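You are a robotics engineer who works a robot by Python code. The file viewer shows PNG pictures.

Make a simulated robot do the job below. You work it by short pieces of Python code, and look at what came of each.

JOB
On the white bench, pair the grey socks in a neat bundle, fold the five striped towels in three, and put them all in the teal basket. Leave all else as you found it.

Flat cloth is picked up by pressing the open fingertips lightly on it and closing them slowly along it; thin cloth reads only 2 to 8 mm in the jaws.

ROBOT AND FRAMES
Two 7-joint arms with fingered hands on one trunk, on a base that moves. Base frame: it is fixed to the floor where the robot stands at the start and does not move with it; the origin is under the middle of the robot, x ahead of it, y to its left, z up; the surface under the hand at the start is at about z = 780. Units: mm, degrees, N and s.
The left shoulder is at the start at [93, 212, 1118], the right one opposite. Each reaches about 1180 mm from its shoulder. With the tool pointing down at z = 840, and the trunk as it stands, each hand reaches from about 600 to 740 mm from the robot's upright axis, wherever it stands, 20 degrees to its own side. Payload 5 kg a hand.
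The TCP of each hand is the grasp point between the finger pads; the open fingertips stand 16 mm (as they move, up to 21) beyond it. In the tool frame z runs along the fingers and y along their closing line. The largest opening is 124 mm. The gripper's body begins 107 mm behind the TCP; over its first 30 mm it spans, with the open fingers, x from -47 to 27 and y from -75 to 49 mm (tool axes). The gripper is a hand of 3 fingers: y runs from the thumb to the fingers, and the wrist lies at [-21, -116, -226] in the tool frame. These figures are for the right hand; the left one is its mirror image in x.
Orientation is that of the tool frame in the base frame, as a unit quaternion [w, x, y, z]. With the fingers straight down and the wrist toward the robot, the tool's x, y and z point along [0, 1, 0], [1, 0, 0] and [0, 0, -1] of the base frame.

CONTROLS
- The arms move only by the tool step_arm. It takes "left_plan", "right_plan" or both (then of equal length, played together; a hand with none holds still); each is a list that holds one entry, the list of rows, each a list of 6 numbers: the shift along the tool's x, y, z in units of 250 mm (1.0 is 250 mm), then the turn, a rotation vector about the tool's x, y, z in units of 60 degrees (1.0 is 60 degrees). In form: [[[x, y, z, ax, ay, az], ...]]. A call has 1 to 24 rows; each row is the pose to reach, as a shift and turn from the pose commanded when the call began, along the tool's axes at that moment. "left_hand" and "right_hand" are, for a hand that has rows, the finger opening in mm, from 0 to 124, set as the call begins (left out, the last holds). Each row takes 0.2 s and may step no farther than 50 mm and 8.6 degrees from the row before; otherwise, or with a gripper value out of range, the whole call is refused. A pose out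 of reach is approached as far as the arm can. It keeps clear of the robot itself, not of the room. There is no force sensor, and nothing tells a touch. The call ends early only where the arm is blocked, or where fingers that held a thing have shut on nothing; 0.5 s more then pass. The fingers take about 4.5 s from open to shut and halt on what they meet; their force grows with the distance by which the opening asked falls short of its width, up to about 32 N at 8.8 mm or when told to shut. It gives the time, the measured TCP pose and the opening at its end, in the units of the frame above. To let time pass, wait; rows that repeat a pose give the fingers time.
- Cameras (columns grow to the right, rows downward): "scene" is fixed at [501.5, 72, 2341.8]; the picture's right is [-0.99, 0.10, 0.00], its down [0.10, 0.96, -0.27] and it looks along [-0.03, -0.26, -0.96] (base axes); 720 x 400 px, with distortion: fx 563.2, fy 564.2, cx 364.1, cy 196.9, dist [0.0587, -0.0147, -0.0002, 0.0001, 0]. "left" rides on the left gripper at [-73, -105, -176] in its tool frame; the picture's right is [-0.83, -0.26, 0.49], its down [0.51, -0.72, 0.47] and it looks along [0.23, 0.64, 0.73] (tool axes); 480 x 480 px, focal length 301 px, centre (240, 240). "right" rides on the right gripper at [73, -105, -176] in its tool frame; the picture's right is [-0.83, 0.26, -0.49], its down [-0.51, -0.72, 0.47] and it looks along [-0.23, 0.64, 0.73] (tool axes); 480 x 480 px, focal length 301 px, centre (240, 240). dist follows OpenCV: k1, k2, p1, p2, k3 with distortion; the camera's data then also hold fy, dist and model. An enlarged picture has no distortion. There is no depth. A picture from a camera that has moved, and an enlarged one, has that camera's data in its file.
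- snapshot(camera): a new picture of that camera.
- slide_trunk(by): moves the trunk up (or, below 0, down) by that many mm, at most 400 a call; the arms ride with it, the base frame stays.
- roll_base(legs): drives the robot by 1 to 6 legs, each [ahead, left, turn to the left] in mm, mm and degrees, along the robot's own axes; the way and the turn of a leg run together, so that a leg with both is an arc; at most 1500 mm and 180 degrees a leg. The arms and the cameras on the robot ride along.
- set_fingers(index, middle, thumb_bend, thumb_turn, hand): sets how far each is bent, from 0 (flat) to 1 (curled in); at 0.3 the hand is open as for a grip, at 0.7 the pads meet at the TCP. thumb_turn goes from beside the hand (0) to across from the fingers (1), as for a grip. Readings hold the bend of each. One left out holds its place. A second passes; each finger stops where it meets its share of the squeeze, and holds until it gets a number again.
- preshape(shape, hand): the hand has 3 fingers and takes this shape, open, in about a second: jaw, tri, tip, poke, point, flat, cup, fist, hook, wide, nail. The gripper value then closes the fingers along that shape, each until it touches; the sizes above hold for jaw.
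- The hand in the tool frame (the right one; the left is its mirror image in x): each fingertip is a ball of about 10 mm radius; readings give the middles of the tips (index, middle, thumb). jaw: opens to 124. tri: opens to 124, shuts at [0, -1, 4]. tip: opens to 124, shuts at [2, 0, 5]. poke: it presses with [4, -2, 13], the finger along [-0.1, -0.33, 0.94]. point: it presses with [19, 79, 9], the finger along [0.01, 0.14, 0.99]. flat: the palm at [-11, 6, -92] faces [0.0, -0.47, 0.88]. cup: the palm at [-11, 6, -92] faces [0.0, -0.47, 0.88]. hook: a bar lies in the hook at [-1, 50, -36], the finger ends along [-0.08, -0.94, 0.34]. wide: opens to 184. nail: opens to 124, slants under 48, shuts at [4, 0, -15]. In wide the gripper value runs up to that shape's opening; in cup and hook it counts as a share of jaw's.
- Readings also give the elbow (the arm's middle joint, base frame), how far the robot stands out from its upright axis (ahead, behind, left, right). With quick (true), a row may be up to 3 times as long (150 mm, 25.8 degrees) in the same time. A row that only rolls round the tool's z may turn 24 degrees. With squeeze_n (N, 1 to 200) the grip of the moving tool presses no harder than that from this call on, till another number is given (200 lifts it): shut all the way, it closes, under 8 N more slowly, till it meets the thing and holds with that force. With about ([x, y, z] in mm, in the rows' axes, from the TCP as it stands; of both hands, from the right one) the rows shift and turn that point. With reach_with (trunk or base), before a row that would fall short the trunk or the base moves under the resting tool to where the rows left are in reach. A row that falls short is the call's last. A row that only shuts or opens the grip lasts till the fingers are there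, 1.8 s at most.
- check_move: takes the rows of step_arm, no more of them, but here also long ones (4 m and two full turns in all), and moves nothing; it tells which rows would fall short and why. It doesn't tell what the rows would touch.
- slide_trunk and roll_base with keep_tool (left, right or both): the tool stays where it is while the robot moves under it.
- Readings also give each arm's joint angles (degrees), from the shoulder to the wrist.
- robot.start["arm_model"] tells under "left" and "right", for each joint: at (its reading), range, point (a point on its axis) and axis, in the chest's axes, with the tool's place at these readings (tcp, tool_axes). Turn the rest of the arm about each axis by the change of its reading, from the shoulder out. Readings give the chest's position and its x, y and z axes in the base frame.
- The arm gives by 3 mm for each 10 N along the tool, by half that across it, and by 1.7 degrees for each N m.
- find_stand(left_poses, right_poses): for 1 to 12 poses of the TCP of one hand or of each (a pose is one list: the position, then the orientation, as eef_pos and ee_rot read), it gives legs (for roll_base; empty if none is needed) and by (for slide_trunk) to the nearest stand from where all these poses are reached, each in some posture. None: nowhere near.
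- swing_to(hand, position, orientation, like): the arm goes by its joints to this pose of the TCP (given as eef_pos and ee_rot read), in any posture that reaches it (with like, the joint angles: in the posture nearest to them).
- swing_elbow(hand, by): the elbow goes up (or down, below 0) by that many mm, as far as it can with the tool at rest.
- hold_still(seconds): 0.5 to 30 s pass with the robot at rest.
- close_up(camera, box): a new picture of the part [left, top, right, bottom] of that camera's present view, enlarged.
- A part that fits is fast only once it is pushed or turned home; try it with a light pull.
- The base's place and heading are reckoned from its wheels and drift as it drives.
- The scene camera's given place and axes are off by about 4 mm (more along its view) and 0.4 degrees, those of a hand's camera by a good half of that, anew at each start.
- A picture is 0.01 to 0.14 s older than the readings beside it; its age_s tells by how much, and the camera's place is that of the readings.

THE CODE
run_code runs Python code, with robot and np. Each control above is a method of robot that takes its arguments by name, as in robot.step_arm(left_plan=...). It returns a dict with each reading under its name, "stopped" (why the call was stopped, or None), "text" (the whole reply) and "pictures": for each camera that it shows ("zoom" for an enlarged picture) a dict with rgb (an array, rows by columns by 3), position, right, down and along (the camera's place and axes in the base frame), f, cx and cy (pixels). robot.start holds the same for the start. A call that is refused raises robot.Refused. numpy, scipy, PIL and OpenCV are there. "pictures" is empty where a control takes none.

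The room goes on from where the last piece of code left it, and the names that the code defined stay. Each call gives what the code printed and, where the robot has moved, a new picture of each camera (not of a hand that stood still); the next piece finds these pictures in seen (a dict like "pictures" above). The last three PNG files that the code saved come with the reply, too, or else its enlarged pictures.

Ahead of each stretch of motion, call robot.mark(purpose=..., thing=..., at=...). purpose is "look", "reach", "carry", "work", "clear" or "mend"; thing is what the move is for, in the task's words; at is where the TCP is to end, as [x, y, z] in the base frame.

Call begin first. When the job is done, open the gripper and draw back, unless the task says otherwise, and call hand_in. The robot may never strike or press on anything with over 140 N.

Request:
begin()

```text
The code runs in /workdir/runs/start0.
time_s: 0.0
left_eef_pos: [599.4, -41.9, 979.2]
left_ee_rot: [0.0, 0.706, 0.708, 0.004]
left_opening: 123.6
left_shape: jaw
left_bend: [0.3, 0.3, 0.3, 0.97]
left_fingertips: [[-8.9, 70.9, 4.6], [15.8, 71.7, 5.0], [-0.1, -72.7, 1.6]]
left_joint angles: [134.2, 30.0, -87.2, 128.9, 64.4, -96.4, 97.0]
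left_elbow: [519.0, 420.0, 1192.9]
right_eef_pos: [505.5, -450.3, 1448.2]
right_ee_rot: [0.002, 0.706, 0.708, -0.002]
right_opening: 123.6
right_shape: jaw
right_bend: [0.3, 0.3, 0.3, 0.97]
right_fingertips: [[8.8, 71.1, 4.5], [-16.1, 72.3, 5.1], [0.1, -72.0, 1.7]]
right_joint angles: [168.8, -18.8, 66.5, 93.9, 80.6, 115.0, 101.1]
right_elbow: [415.0, -87.9, 1452.1]
trunk travel left (down, up): [-309.0, 255.0]
robot x, y, heading: [0.7, -2.6, 0.2]
stands out: [700.0, 290.0, 490.0, 530.0]
chest position: [76.3, 0.2, 1129.8]
chest axes: [[0.8235, 0.0001, -0.5674], [-0.0001, 1.0, 0.0], [0.5674, 0.0, 0.8235]]
at 0 s; pictures: scene, right, left
```

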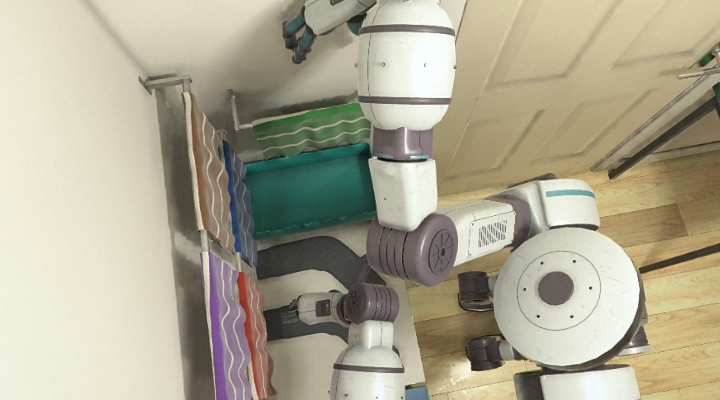

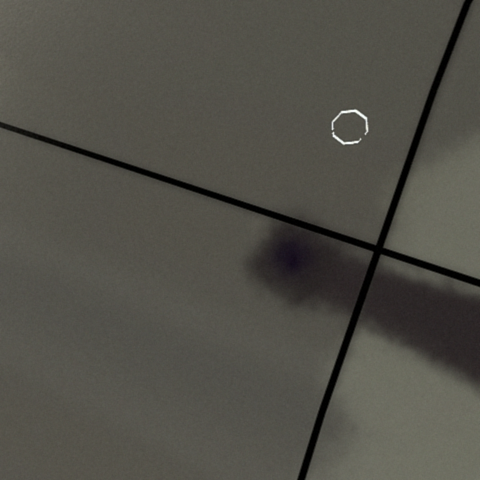

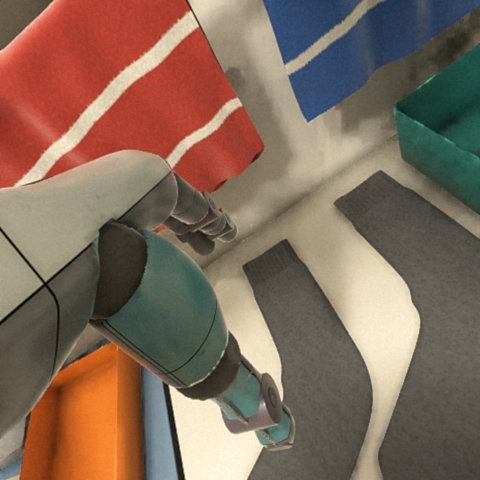

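```python
import numpy as np, json
from PIL import Image
print(robot.start.keys())
for k,v in robot.start.items():
    if k not in ('pictures','text'): print(k, v)
for c,p in robot.start['pictures'].items():
    print(c,{k:(v if k!='rgb' else v.shape) for k,v in p.items()})
def save(a,n,s=1):
    im=Image.fromarray(np.asarray(a).astype(np.uint8))
    if s!=1: im=im.resize((int(im.width*s),int(im.height*s)),Image.LANCZOS)
    im.save(n)
save(robot.start['pictures']['scene']['rgb'],'s0.png',2.2)
z=robot.close_up(camera='scene',box=[130,60,450,400])
p=z['pictures']['zoom'];print({k:(v if k!='rgb' else v.shape) for k,v in p.items()})
save(p['rgb'],'z0.png',1.5)
```

```text
dict_keys(['stopped', 'text', 'time_s', 'left_eef_pos', 'left_ee_rot', 'left_opening', 'left_shape', 'left_bend', 'left_fingertips', 'left_joint angles', 'left_elbow', 'right_eef_pos', 'right_ee_rot', 'right_opening', 'right_shape', 'right_bend', 'right_fingertips', 'right_joint angles', 'right_elbow', 'trunk travel left (down, up)', 'robot x, y, heading', 'stands out', 'chest position', 'chest axes', 'pictures', 'arm_model'])
stopped None
time_s 0.0
left_eef_pos [599.4, -41.9, 979.2]
left_ee_rot [0.0, 0.706, 0.708, 0.004]
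left_opening 123.6
left_shape jaw
left_bend [0.3, 0.3, 0.3, 0.97]
left_fingertips [[-8.9, 70.9, 4.6], [15.8, 71.7, 5.0], [-0.1, -72.7, 1.6]]
left_joint angles [134.2, 30.0, -87.2, 128.9, 64.4, -96.4, 97.0]
left_elbow [519.0, 420.0, 1192.9]
right_eef_pos [505.5, -450.3, 1448.2]
right_ee_rot [0.002, 0.706, 0.708, -0.002]
right_opening 123.6
right_shape jaw
right_bend [0.3, 0.3, 0.3, 0.97]
right_fingertips [[8.8, 71.1, 4.5], [-16.1, 72.3, 5.1], [0.1, -72.0, 1.7]]
right_joint angles [168.8, -18.8, 66.5, 93.9, 80.6, 115.0, 101.1]
right_elbow [415.0, -87.9, 1452.1]
trunk travel left (down, up) [-309.0, 255.0]
robot x, y, heading [0.7, -2.6, 0.2]
stands out [700.0, 290.0, 490.0, 530.0]
chest position [76.3, 0.2, 1129.8]
chest axes [[0.8235, 0.0001, -0.5674], [-0.0001, 1.0, 0.0], [0.5674, 0.0, 0.8235]]
arm_model {'left': {'at': [134.24, 29.96, -87.25, 128.94, 64.38, -96.4, 96.99], 'range': [[-66.0, 170.0], [-23.0, 147.0], [-147.0, 147.0], [2.0, 144.0], [-164.0, 164.0], [-115.0, 115.0], [-172.0, 172.0]], 'point': [[20.0, 127.9, 0.0], [20.0, 211.7, 0.0], [109.1, 283.4, 86.7], [328.5, 419.6, 302.9], [333.6, 274.5, 316.8], [292.1, -21.9, 292.0], [344.4, -21.6, 274.8]], 'axis': [[0.0, -1.0, 0.0], [-0.6977, 0.0, 0.7164], [-0.6207, -0.4994, -0.6045], [0.7141, -0.0416, -0.6988], [0.1383, 0.987, 0.0825], [-0.31, 0.1223, -0.9428], [-0.9502, -0.0058, 0.3117]], 'slides': [False, False, False, False, False, False, False], 'tcp': [516.1, -41.7, 173.0], 'tool_axes': [[-0.0053, 1.0, 0.0024], [0.8208, 0.003, 0.5713], [0.5713, 0.005, -0.8208]]}, 'right': {'at': [168.75, -18.83, 66.45, 93.89, 80.6, 115.0, 101.09], 'range': [[-66.0, 170.0], [-23.0, 147.0], [-147.0, 147.0], [2.0, 144.0], [-164.0, 164.0], [-115.0, 115.0], [-172.0, 172.0]], 'point': [[20.0, -128.0, 0.0], [20.0, -211.7, 0.0], [46.5, -165.4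, 133.2], [96.3, -88.5, 457.3], [53.2, -204.5, 534.5], [-50.6, -471.0, 625.9], [1.6, -471.1, 608.5]], 'axis': [[0.0, -1.0, 0.0], [0.9808, 0.0, -0.195], [0.1846, 0.3227, 0.9283], [0.9243, -0.3781, -0.0524], [-0.3458, -0.8876, 0.3043], [0.3103, 0.1979, 0.9298], [0.9487, -0.002, -0.3161]], 'slides': [False, False, False, False, False, False, False], 'tcp': [172.7, -450.4, 505.7], 'tool_axes': [[0.0, 1.0, -0.006], [0.8234, 0.0034, 0.5674], [0.5674, -0.005, -0.8234]]}}
scene {'position': array([ 501.5,   72. , 2341.8]), 'right': array([-0.995 ,  0.0995,  0.    ]), 'down': array([ 0.0959,  0.9595, -0.265 ]), 'along': array([-0.0264, -0.2636, -0.9643]), 'f': 563.2, 'cx': 364.1, 'cy': 196.9, 'fy': 564.2, 'dist': array([ 0.0587, -0.0147, -0.0002,  0.0001,  0.    ]), 'model': 'radial', 'age_s': 0.036, 'rgb': (400, 720, 3)}
right {'position': array([ 401.2, -377.1, 1624.1]), 'right': array([ 0.2646, -0.8265,  0.4968]), 'down': array([-0.7201, -0.512 , -0.4683]), 'along': array([ 0.6415, -0.2338, -0.7307]), 'f': 301.1, 'cx': 240.0, 'cy': 240.0, 'age_s': 0.033, 'rgb': (480, 480, 3)}
left {'position': array([ 495. , -116.2, 1154.6]), 'right': array([-0.2571, -0.8289, -0.497 ]), 'down': array([-0.7211,  0.5068, -0.4724]), 'along': array([ 0.6434,  0.237 , -0.7279]), 'f': 301.1, 'cx': 240.0, 'cy': 240.0, 'age_s': 0.033, 'rgb': (480, 480, 3)}
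{'position': array([ 501.5,   72. , 2341.8]), 'right': array([-0.995 ,  0.0995,  0.    ]), 'down': array([ 0.0959,  0.9595, -0.265 ]), 'along': array([-0.0264, -0.2636, -0.9643]), 'f': 665.8, 'cx': 434.6, 'cy': 160.7, 'age_s': 0.036, 'rgb': (399, 720, 3)}
at 0 s; pictures: s0.png, z0.png
```

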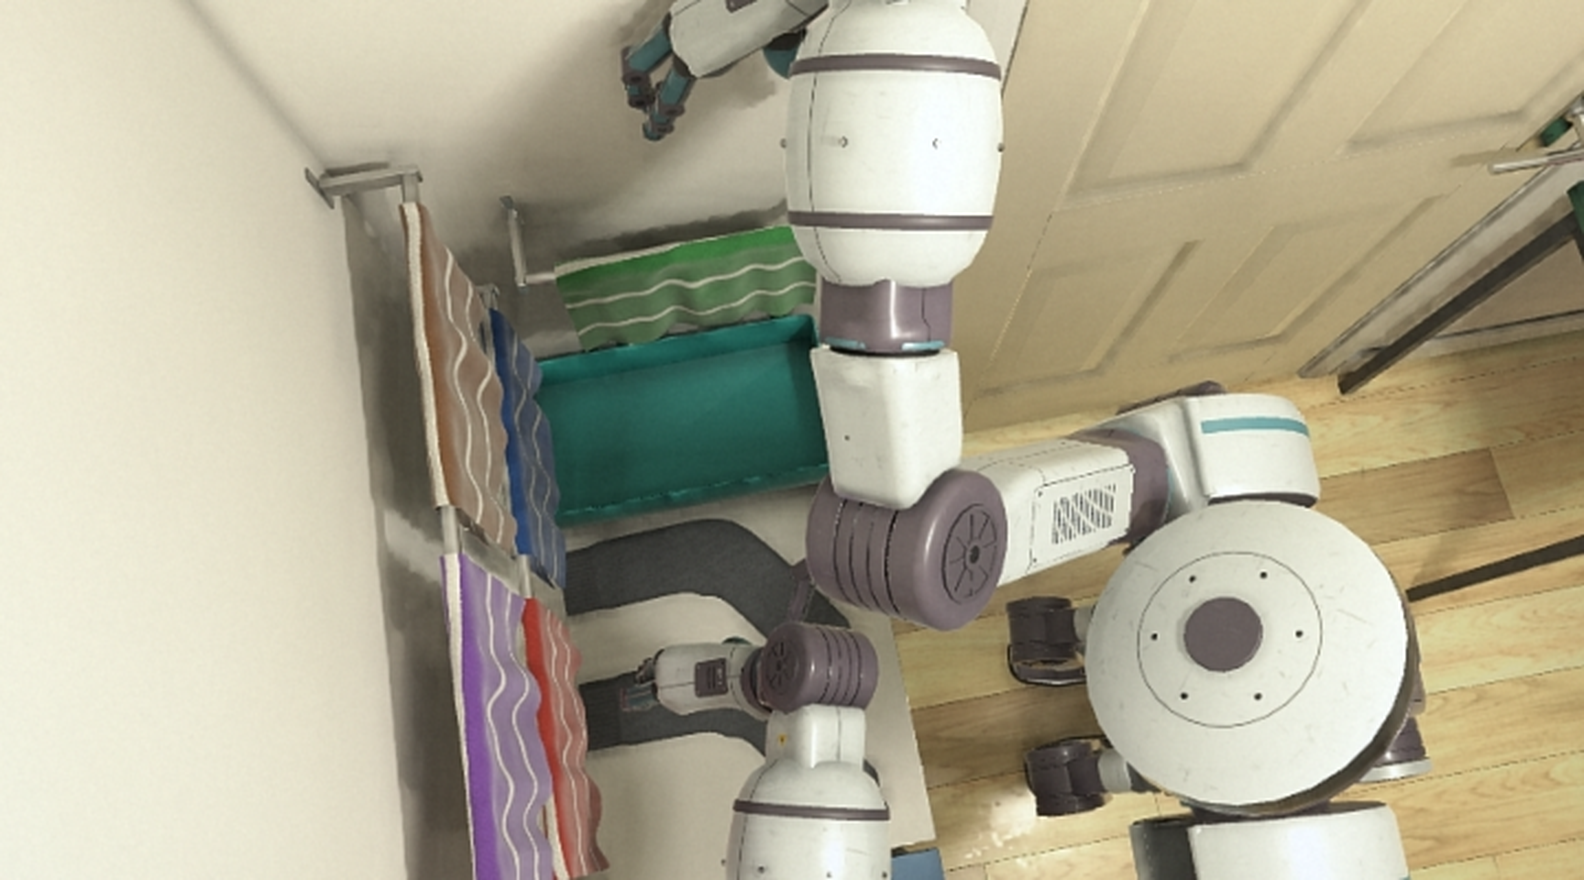

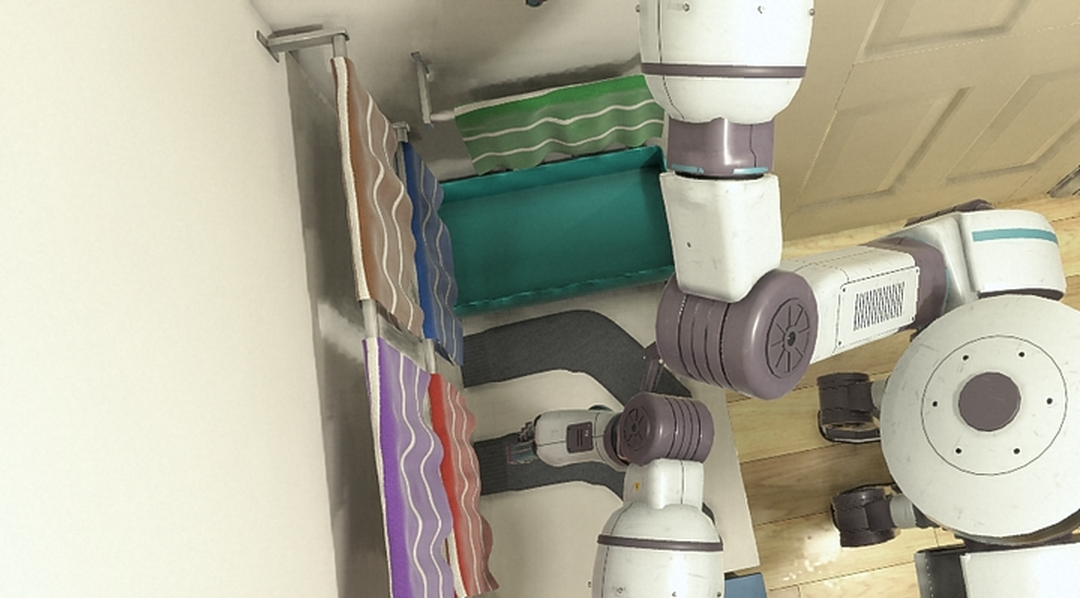

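```python
import cv2
from scipy.spatial.transform import Rotation as Rot
np.set_printoptions(precision=1,suppress=True,linewidth=160)
def ray(p,u,v):
    if 'dist' in p:
        K=np.array([[p['f'],0,p['cx']],[0,p['fy'],p['cy']],[0,0,1]])
        x,y=cv2.undistortPoints(np.array([[[u,v]]],float),K,np.array(p['dist']))[0,0]
    else:
        x=(u-p['cx'])/p['f'];y=(v-p['cy'])/p['f']
    d=np.array(p['along'])+x*np.array(p['right'])+y*np.array(p['down'])
    return np.array(p['position'],float),d/np.linalg.norm(d)
def hit(p,u,v,val=780,ax=2):
    o,d=ray(p,u,v);return o+d*(val-o[ax])/d[ax]
def proj(p,P):
    P=np.atleast_2d(np.array(P,float))-p['position']
    c=np.stack([P@p['right'],P@p['down'],P@p['along']],1)
    x=c[:,0]/c[:,2];y=c[:,1]/c[:,2]
    if 'dist' in p:
        k1,k2,p1,p2,k3=p['dist'];r=x*x+y*y;s=1+k1*r+k2*r*r+k3*r**3
        x,y=x*s+2*p1*x*y+p2*(r+2*x*x),y*s+p1*(r+2*y*y)+2*p2*x*y
    return np.stack([p['cx']+p['f']*x,p['cy']+p.get('fy',p['f'])*y],1)
def tri(*obs):
    A=np.zeros((3,3));b=np.zeros(3);rs=[ray(*o) for o in obs]
    for o,d in rs:
        M=np.eye(3)-np.outer(d,d);A+=M;b+=M@o
    X=np.linalg.solve(A,b)
    return X,[round(float(np.linalg.norm(np.cross(X-o,d))),1) for o,d in rs]
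def zoom(cam,box,n=None,s=1):
    p=robot.close_up(camera=cam,box=box)['pictures']['zoom']
    if n: save(p['rgb'],n,s)
    return p
S0=robot.start['pictures']['scene'];L0=robot.start['pictures']['left']
za=zoom('scene',[120,50,390,200],'za.png',2)
zb=zoom('scene',[120,200,480,400],'zb.png',2)
zc=zoom('left',[0,0,480,480],'zc.png',2)
for z in (za,zb,zc): print(z['rgb'].shape,z['f'],z['cx'],z['cy'])
```

```text
(399, 720, 3) 1504.8 648.1 390.1
(399, 720, 3) 1133.1 486.7 -6.4
(480, 480, 3) 301.1 240.0 240.0
at 0 s; pictures: za.png, zb.png, zc.png
```

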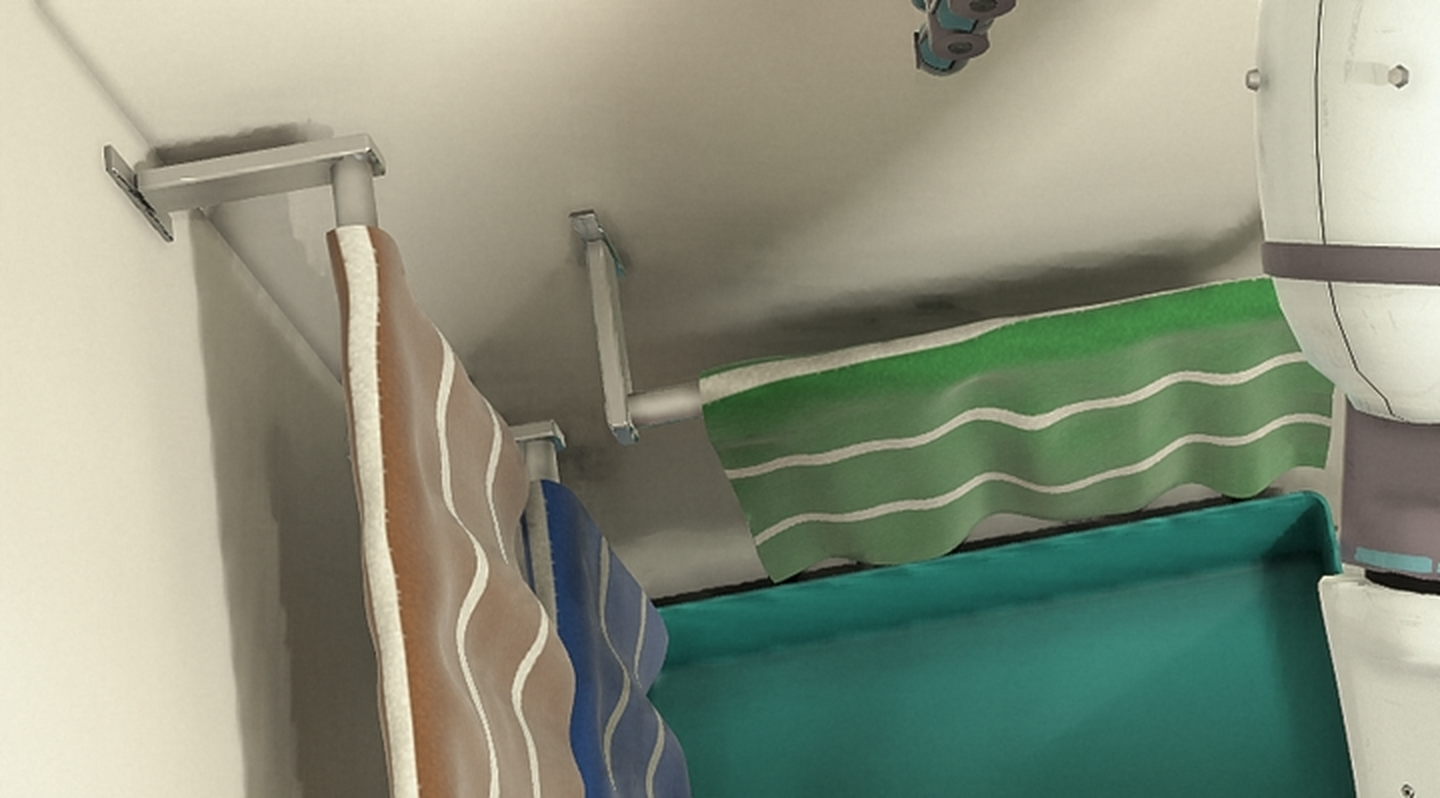

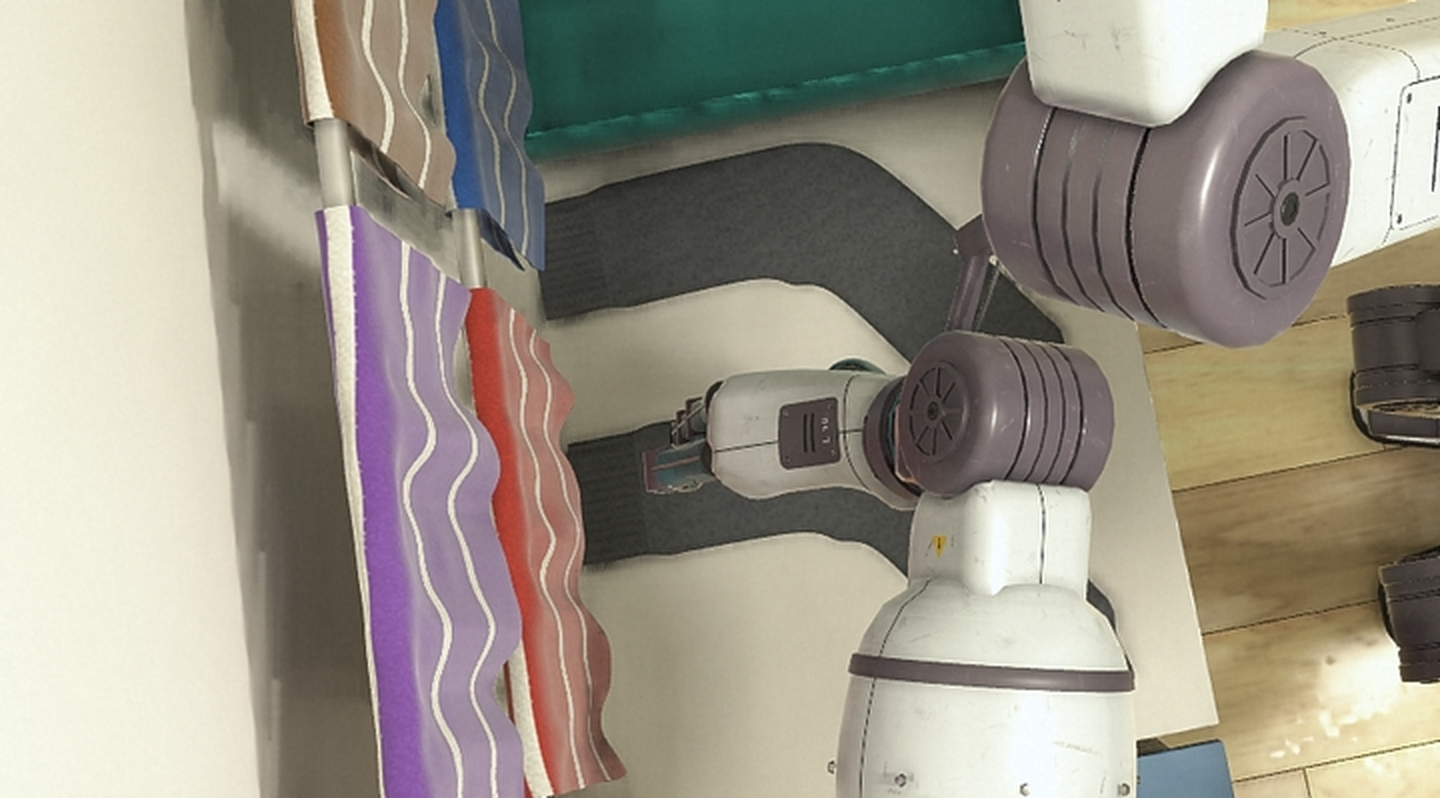

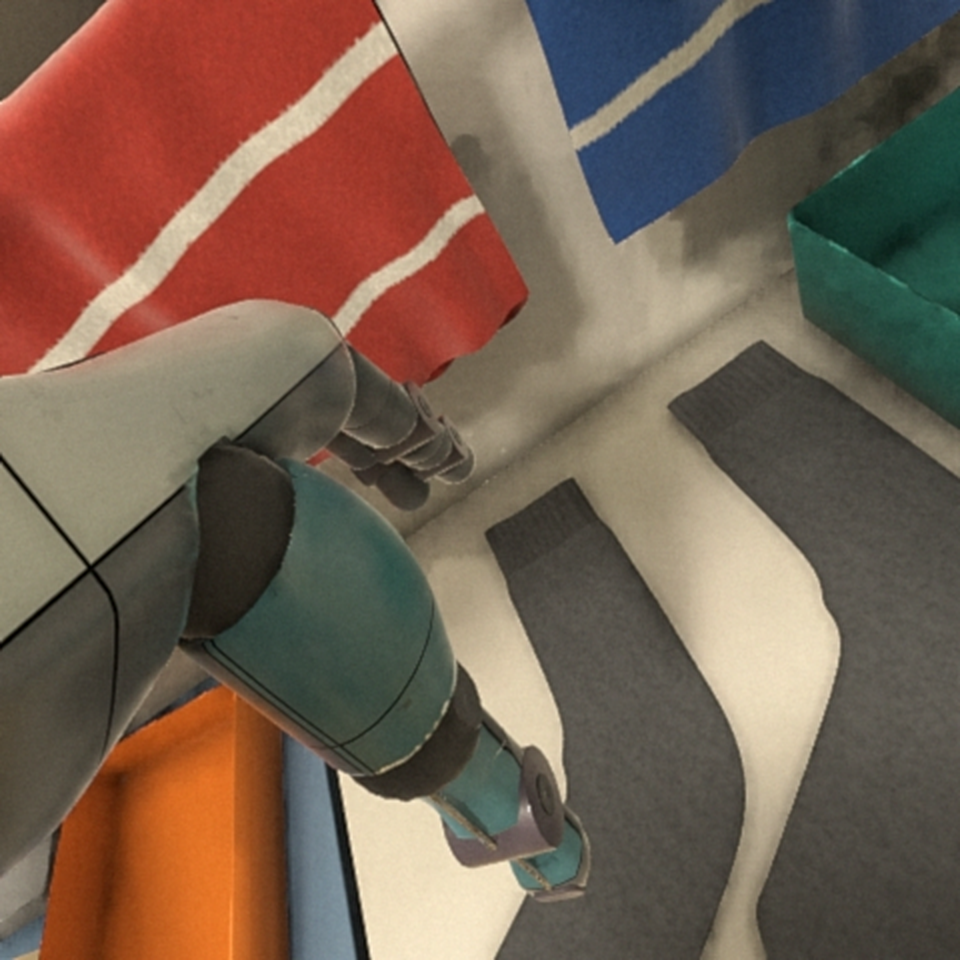

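```python
def h2(p,u,v,val=780,ax=2,s=2): return hit(p,u/s,v/s,val,ax)
print('blue corner',tri((zb,543/2,268/2),(zc,617/2,243/2)))
print('blue stripe',tri((zb,520/2,252/2),(zc,574/2,138/2)))
print('red corner',tri((zb,551/2,345/2),(zc,527/2,295/2)))
print('sock R cuff',tri((zb,545/2,319/2),(zc,669/2,407/2)))
print('sock R inner bend',tri((zb,770/2,279/2),(zc,820/2,580/2)))
for n,uv in dict(Rc1=(669,407),Rc2=(762,341),Lc1=(572,478),Lc2=(485,533),wall1=(410,540),wall2=(780,280),bask=(805,318),edge1=(337,770),edge2=(368,958)).items(): print(n,h2(zc,*uv))
for n,uv in dict(corner=(1219,724),edge=(1140,325),left=(1140,735),Rheel=(820,143),Rtoe=(1062,340),Rin=(770,279),Lin=(810,533),Ltoe=(1112,615),Rc=(545,319),Lc1=(568,445),Lc2=(585,565)).items(): print(n,h2(zb,*uv))
for zz in (840,860,880,900):
    print(zz,'basket rim',h2(zc,792,215,zz),h2(zb,530,135,zz),h2(zb,1020,45,zz),h2(za,1320,495,zz),h2(za,660,608,zz))
```

```text
blue corner (array([ 741.7, -156.3,  968.2]), [2.9, 2.9])
blue stripe (array([ 745.2, -158. , 1021.6]), [2.7, 2.7])
red corner (array([ 738.7, -108.5,  974.6]), [3.0, 3.0])
sock R cuff (array([ 771.5, -149. ,  802.3]), [3.2, 3.2])
sock R inner bend (array([ 617.8, -160.9,  801. ]), [3.0, 3.0])
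Rc1 [ 789.6 -154.5  780. ]
Rc2 [ 798.3 -234.1  780. ]
Lc1 [778.2 -65.5 780. ]
Lc2 [774.8  16.8 780. ]
wall1 [809.1  84.3 780. ]
wall2 [ 840.4 -273.7  780. ]
bask [ 796.1 -265.6  780. ]
edge1 [654.8 187.1 780. ]
edge2 [539.1 178.  780. ]
corner [348.3 159.9 780. ]
edge [ 368.9 -104.2  780. ]
left [400.7 161.6 780. ]
Rheel [ 577.1 -252.9  780. ]
Rtoe [423.3 -99.4 780. ]
Rin [ 619.2 -161.1  780. ]
Lin [605.5  11.7 780. ]
Ltoe [410.2  84.5 780. ]
Rc [ 775.1 -149.   780. ]
Lc1 [763.8 -62.4 780. ]
Lc2 [756.7  17.5 780. ]
840 basket rim [ 829.8 -284.3  840. ] [ 768.5 -265.3  840. ] [ 432.8 -294.7  840. ] [ 432.2 -493.6  840. ] [ 783.9 -465.2  840. ]
860 basket rim [ 808.5 -273.6  860. ] [ 765.  -260.9  860. ] [ 433.7 -289.8  860. ] [ 433.1 -486.1  860. ] [ 780.1 -458.1  860. ]
880 basket rim [ 787.3 -262.9  880. ] [ 761.4 -256.4  880. ] [ 434.6 -284.9  880. ] [ 434.  -478.6  880. ] [ 776.3 -450.9  880. ]
900 basket rim [ 766.  -252.2  900. ] [ 757.9 -251.9  900. ] [ 435.6 -280.   900. ] [ 434.9 -471.   900. ] [ 772.6 -443.8  900. ]
at 0 s; pictures: none, as the robot has not moved
```

```python
zd=zoom('scene',[170,215,290,282],'zd.png',2)
ze=zoom('scene',[180,333,300,400],'ze.png',2)
zf=zoom('scene',[400,30,720,400],'zf.png',2)
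for z in (zd,ze,zf): print(z['rgb'].shape,z['f'],z['cx'],z['cy'])
```

```text
(399, 720, 3) 3363.1 1156.6 -107.5
(399, 720, 3) 3371.4 1096.6 -806.1
(399, 720, 3) 611.7 320.4 179.8
at 0 s; pictures: zd.png, ze.png, zf.png
```

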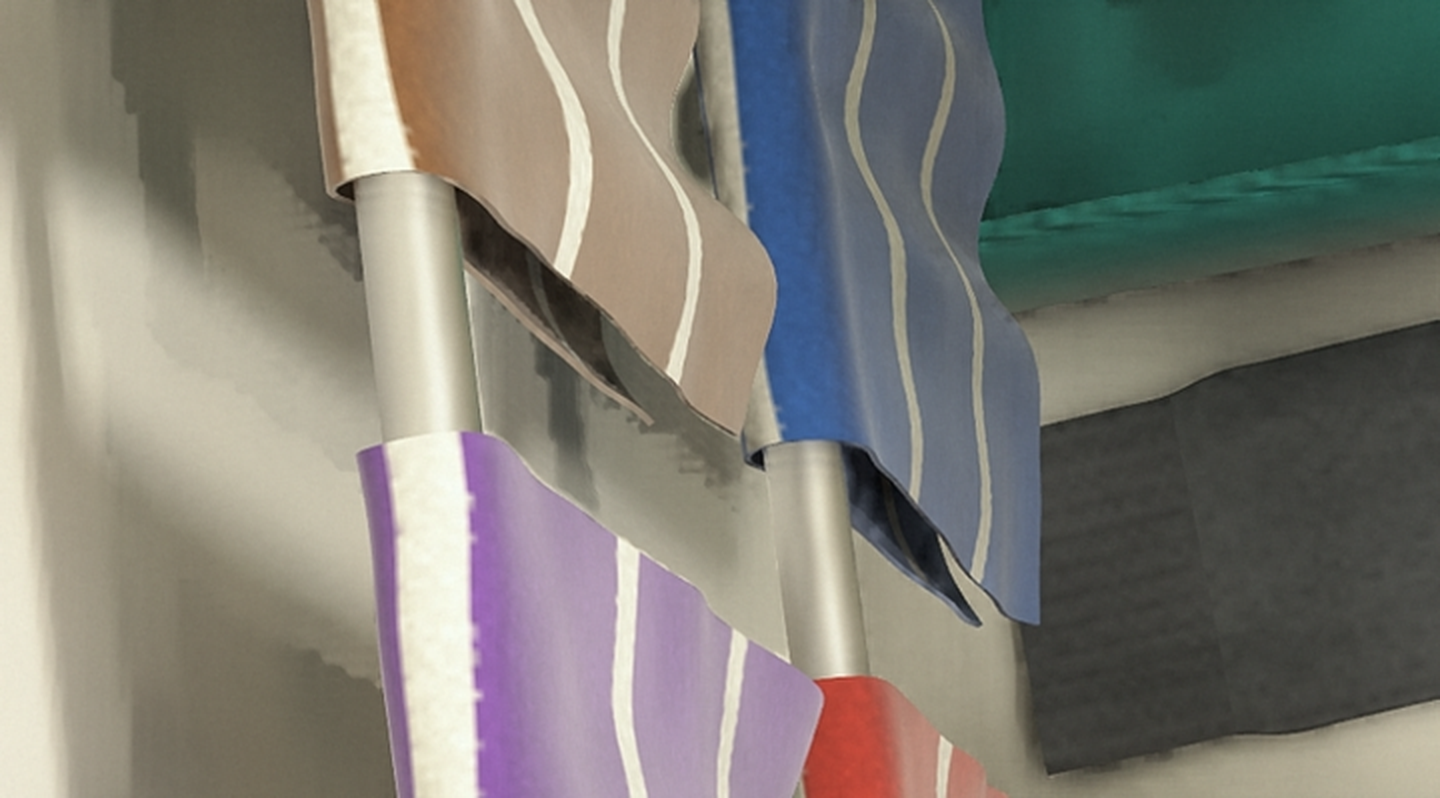

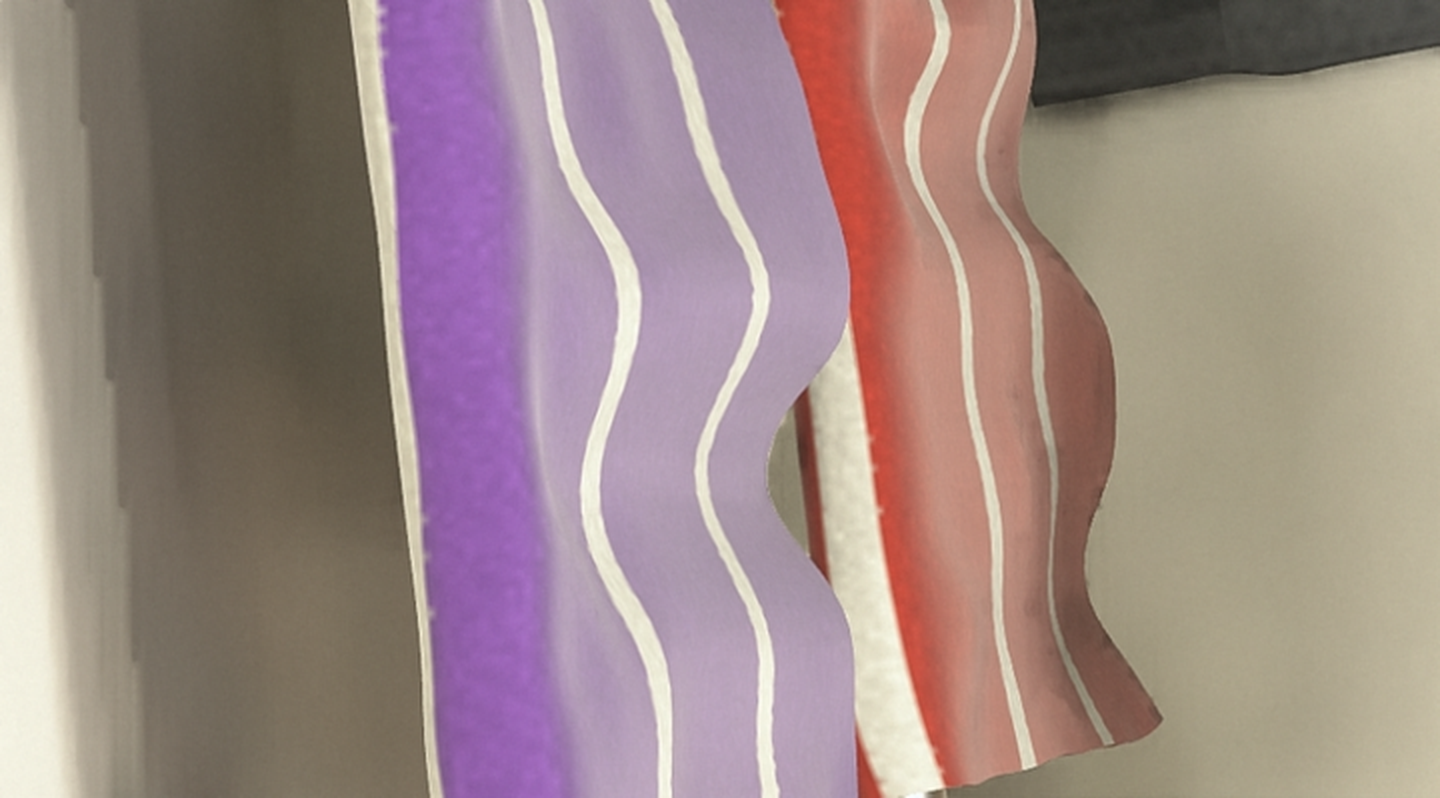

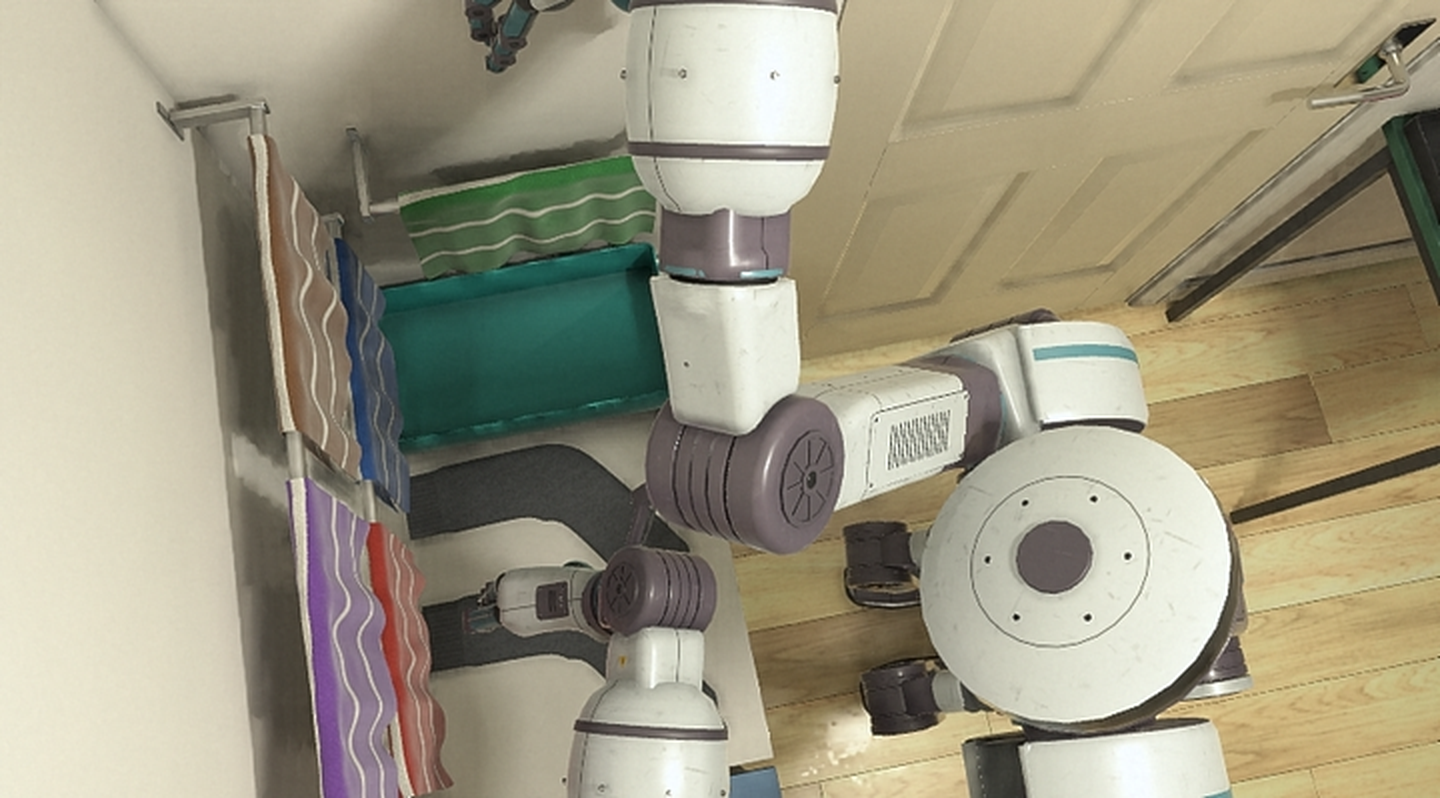

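```python
TH=np.radians(4.5)
RX=np.array([np.cos(TH),np.sin(TH),0]);RY=np.array([-np.sin(TH),np.cos(TH),0]);RZ=np.array([0,0,1.])
RM=np.stack([RX,RY,RZ],1)   # room->base
def toR(P): return np.array(P,float)@RM
def toB(P): return np.array(P,float)@RM.T
def hitR(p,u,v,val,ax,s=2):
    o,d=ray(p,u/s,v/s);o=toR(o);d=toR(d);return o+d*(val-o[ax])/d[ax]
for n,uv in dict(leg1=(1175,318),leg2=(1233,518),doorR=(1130,303),doorL=(800,360),wall=(1440,255),wheelF=(848,560),wheelF2=(865,700),wheelB=(1250,690),wheelR=(1030,312)).items(): print(n,hitR(zf,*uv,0,2))
print('tabletop',[hitR(zf,1385,125,z,2) for z in (700,750,800)])
print('camR',toR(S0['position']))
for X in (720,730,740,750):
    print(X,'blue rail',hitR(zd,803,445,X,0),'blue far',hitR(za,540,483,X,0),'red',hitR(zd,835,680,X,0),hitR(ze,915,795,X,0),'hem',hitR(zd,1040,624,X-12,0),hitR(zd,980,625,X+12,0))
    print(X,'brown rail',hitR(zd,405,178,X,0),'brown far',hitR(za,355,228,X,0),'purple',hitR(zd,430,436,X,0),'hem',hitR(zd,740,433,X-12,0),hitR(zd,650,420,X+12,0))
for X in (800,815):
    print('mount',X,hitR(za,138,190,X,0),'corner',hitR(za,40,0,X,0),hitR(za,340,380,X,0))
for Y in (-540,-555,-570):
    print('green mount',Y,hitR(za,598,242,Y,1),'corner',hitR(za,40,0,Y,1))
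```

```text
leg1 [-677.3 -496.1   -0. ]
leg2 [-669.9  -89.6    0. ]
doorR [-597.4 -542.5    0. ]
doorL [  80.6 -543.9    0. ]
wall [-1246.4  -529.8     0. ]
wheelF [  74.1 -142.4    0. ]
wheelF2 [100.  113.3   0. ]
wheelB [-604.2  222.     0. ]
wheelR [-394.6 -559.8    0. ]
tabletop [array([-713.7, -569.4,  700. ]), array([-676.6, -551.1,  750. ]), array([-639.4, -532.8,  800. ])]
camR [ 505.6   32.4 2341.8]
720 blue rail [ 720.  -200.7 1228.6] blue far [ 720.  -434.  1245.1] red [ 720.  -161.2 1225.7] [ 720.    80.  1209.9] hem [ 708.  -189.2 1084.9] [ 732.  -204.6 1008.9]
720 brown rail [ 720.  -193.8 1474.4] brown far [ 720.  -425.8 1486.1] purple [ 720.  -158.7 1475.8] hem [ 708.  -181.2 1338.3] [ 732.  -196.6 1287.7]
730 blue rail [ 730.  -211.6 1176.7] blue far [ 730.  -455.7 1194. ] red [ 730.  -170.2 1173.7] [ 730.    82.2 1157.1] hem [ 718.  -200.2 1022.8] [ 742. -215.  950.]
730 brown rail [ 730.  -204.4 1434. ] brown far [ 730.  -447.1 1446.1] purple [ 730.  -167.6 1435.4] hem [ 718.  -191.8 1288.7] [ 742.  -206.7 1241.1]
740 blue rail [ 740.  -222.4 1124.8] blue far [ 740.  -477.5 1142.8] red [ 740.  -179.2 1121.6] [ 740.    84.4 1104.3] hem [ 728.  -211.1  960.7] [ 752.  -225.5  891.1]
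740 brown rail [ 740.  -214.9 1393.5] brown far [ 740.  -468.5 1406.2] purple [ 740.  -176.5 1395. ] hem [ 728.  -202.3 1239.1] [ 752.  -216.8 1194.6]
750 blue rail [ 750.  -233.3 1072.8] blue far [ 750.  -499.2 1091.6] red [ 750.  -188.3 1069.6] [ 750.    86.6 1051.5] hem [ 738.  -222.1  898.6] [ 762.  -236.   832.2]
750 brown rail [ 750.  -225.5 1353. ] brown far [ 750.  -489.9 1366.3] purple [ 750.  -185.5 1354.6] hem [ 738.  -212.9 1189.6] [ 762. -227. 1148.]
mount 800 [ 800.  -476.  1441.1] corner [ 800.  -502.7 1516.5] [ 800.  -504.7 1216. ]
mount 815 [ 815.  -501.9 1395.3] corner [ 815.  -530.  1474.4] [ 815.  -532.  1158.6]
green mount -540 [ 688.6 -540.  1228.7] corner [ 820.5 -540.  1459. ]
green mount -555 [ 693.4 -555.  1199.6] corner [ 828.8 -555.  1435.9]
green mount -570 [ 698.2 -570.  1170.4] corner [ 837.  -570.  1412.7]
at 0 s; pictures: none, as the robot has not moved
```

```python
AM=robot.start['arm_model']
def rotm(a,t):
    a=np.array(a,float);a/=np.linalg.norm(a)
    K=np.array([[0,-a[2],a[1]],[a[2],0,-a[0]],[-a[1],a[0],0]])
    return np.eye(3)+np.sin(t)*K+(1-np.cos(t))*K@K
MOD={}
for h in AM:
    m=AM[h];ax=np.array(m['axis']);ax/=np.linalg.norm(ax,axis=1)[:,None]
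    T=np.array(m['tool_axes']).T;u,_,vt=np.linalg.svd(T)
    MOD[h]=dict(at=np.array(m['at']),pt=np.array(m['point']),ax=ax,tcp=np.array(m['tcp']),T=u@vt,rng=np.array(m['range']))
def fk(h,q,chest):
    m=MOD[h];cp,cR=chest
    R=cR.copy();t=cp.copy();P=[];A=[];Rs=[]
    for i in range(7):
        p=R@m['pt'][i]+t;a=R@m['ax'][i];P.append(p);A.append(a)
        Ri=rotm(a,np.radians(q[i]-m['at'][i]))
        R=Ri@R;t=Ri@(t-p)+p;Rs.append((R,t))
    return R@m['tcp']+t,R@m['T'],np.array(P),np.array(A)
def chest_of(r): return np.array(r['chest position'],float),np.array(r['chest axes'],float).T
def q2R(q): return Rot.from_quat([q[1],q[2],q[3],q[0]]).as_matrix()
def R2q(R):
    x,y,z,w=Rot.from_matrix(R).as_quat();return [float(w),float(x),float(y),float(z)]
r0=robot.start;CH=chest_of(r0)
for h in MOD:
    p,R,P,A=fk(h,r0[h+'_joint angles'],CH);print(h,p,'\n',P,'\n', np.linalg.norm(np.diff(P,axis=0),axis=1))
    print('in tool',(P[4:]-p)@R, A[6]@R*100)
    p,R,P,A=fk(h,np.array([0,0,0,0,0,0,0]),(np.zeros(3),np.eye(3)));print('zero',p,'\n',R,'\n',P,'\n',A)
print(robot.check_move(left_plan=[[[0,0,0.7,0,0,0],[0,-0.6,0.7,0,0,0]]])['text'])
print(robot.find_stand(left_poses=[[700,-100,800,0,.707,.707,0]],right_poses=[[450,-100,800,0,.707,.707,0]]))
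```

```text
left [599.8 -41.3 979.5] 
 [[  92.8  128.1 1118.5]
 [  92.7  211.9 1118.5]
 [ 215.3  283.7 1139.2]
 [ 518.5  420.1 1192.6]
 [ 530.8  275.1 1201.3]
 [ 483.   -21.4 1204.7]
 [ 516.3  -21.1 1160.8]] 
 [ 83.8 143.5 336.8 145.9 300.3  55.1]
in tool [[ 317.5  -66.7 -220.7]
 [  21.3 -115.8 -225.6]
 [  21.2  -82.7 -181.6]] [ -0.  -60.2 -79.9]
zero [  -23.2   190.6 -1169.9] 
 [[-0.   0.8 -0.6]
 [ 1.   0.  -0. ]
 [-0.  -0.6 -0.8]] 
 [[  20.   127.9    0. ]
 [  20.   211.7    0. ]
 [  20.   211.7 -143.5]
 [  55.8  211.8 -478.4]
 [  19.9  211.9 -619.7]
 [  19.9  211.9 -920.1]
 [  19.9  211.8 -975.1]] 
 [[ 0. -1.  0.]
 [ 1.  0.  0.]
 [-0.  0.  1.]
 [ 0. -1. -0.]
 [-0. -0.  1.]
 [ 0. -1. -0.]
 [-0.  0.  1.]]
right [ 505.3 -450.4 1448.2] 
 [[  92.8 -127.8 1118.5]
 [  92.8 -211.5 1118.5]
 [ 190.1 -165.3 1213.2]
 [ 414.9  -88.5 1452.1]
 [ 423.1 -204.6 1540. ]
 [ 389.5 -471.3 1673.8]
 [ 422.6 -471.3 1629.9]] 
 [ 83.7 143.5 336.8 145.9 300.3  55. ]
in tool [[ 245.7  -81.3  -92.7]
 [ -21.3 -115.7 -225.6]
 [ -21.3  -82.6 -181.6]] [-0.  60.2 79.9]
zero [  -23.3  -190.5 -1169.8] 
 [[ 0.   0.8 -0.6]
 [ 1.  -0.  -0. ]
 [-0.  -0.6 -0.8]] 
 [[  20.  -128.     0. ]
 [  20.  -211.7    0. ]
 [  20.  -211.7 -143.5]
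 [  55.9 -211.7 -478.4]
 [  20.  -211.7 -619.7]
 [  20.  -211.8 -920. ]
 [  20.  -211.8 -975. ]] 
 [[ 0. -1.  0.]
 [-1.  0. -0.]
 [ 0. -0. -1.]
 [-0. -1.  0.]
 [-0. -0. -1.]
 [-0. -1.  0.]
 [-0. -0. -1.]]
left hand would fall short: row 2 (row 2: joint 4 at its end (1 is at the shoulder); short by 12.0 mm and 0.0 degrees; the last pose is in reach with the trunk moved by 50.0 mm; with reach_with the robot looks for a place from which the rows are in reach)
left fingertips at the last pose, as now bent (base frame): [[521.0, -50.0, 800.0], [522.0, -25.0, 799.0], [378.0, -41.0, 801.0]]
{'stopped': None, 'text': 'legs: []\nby: 200.0', 'legs': [], 'by': 200.0, 'pictures': {}}
at 0 s; pictures: scene
```

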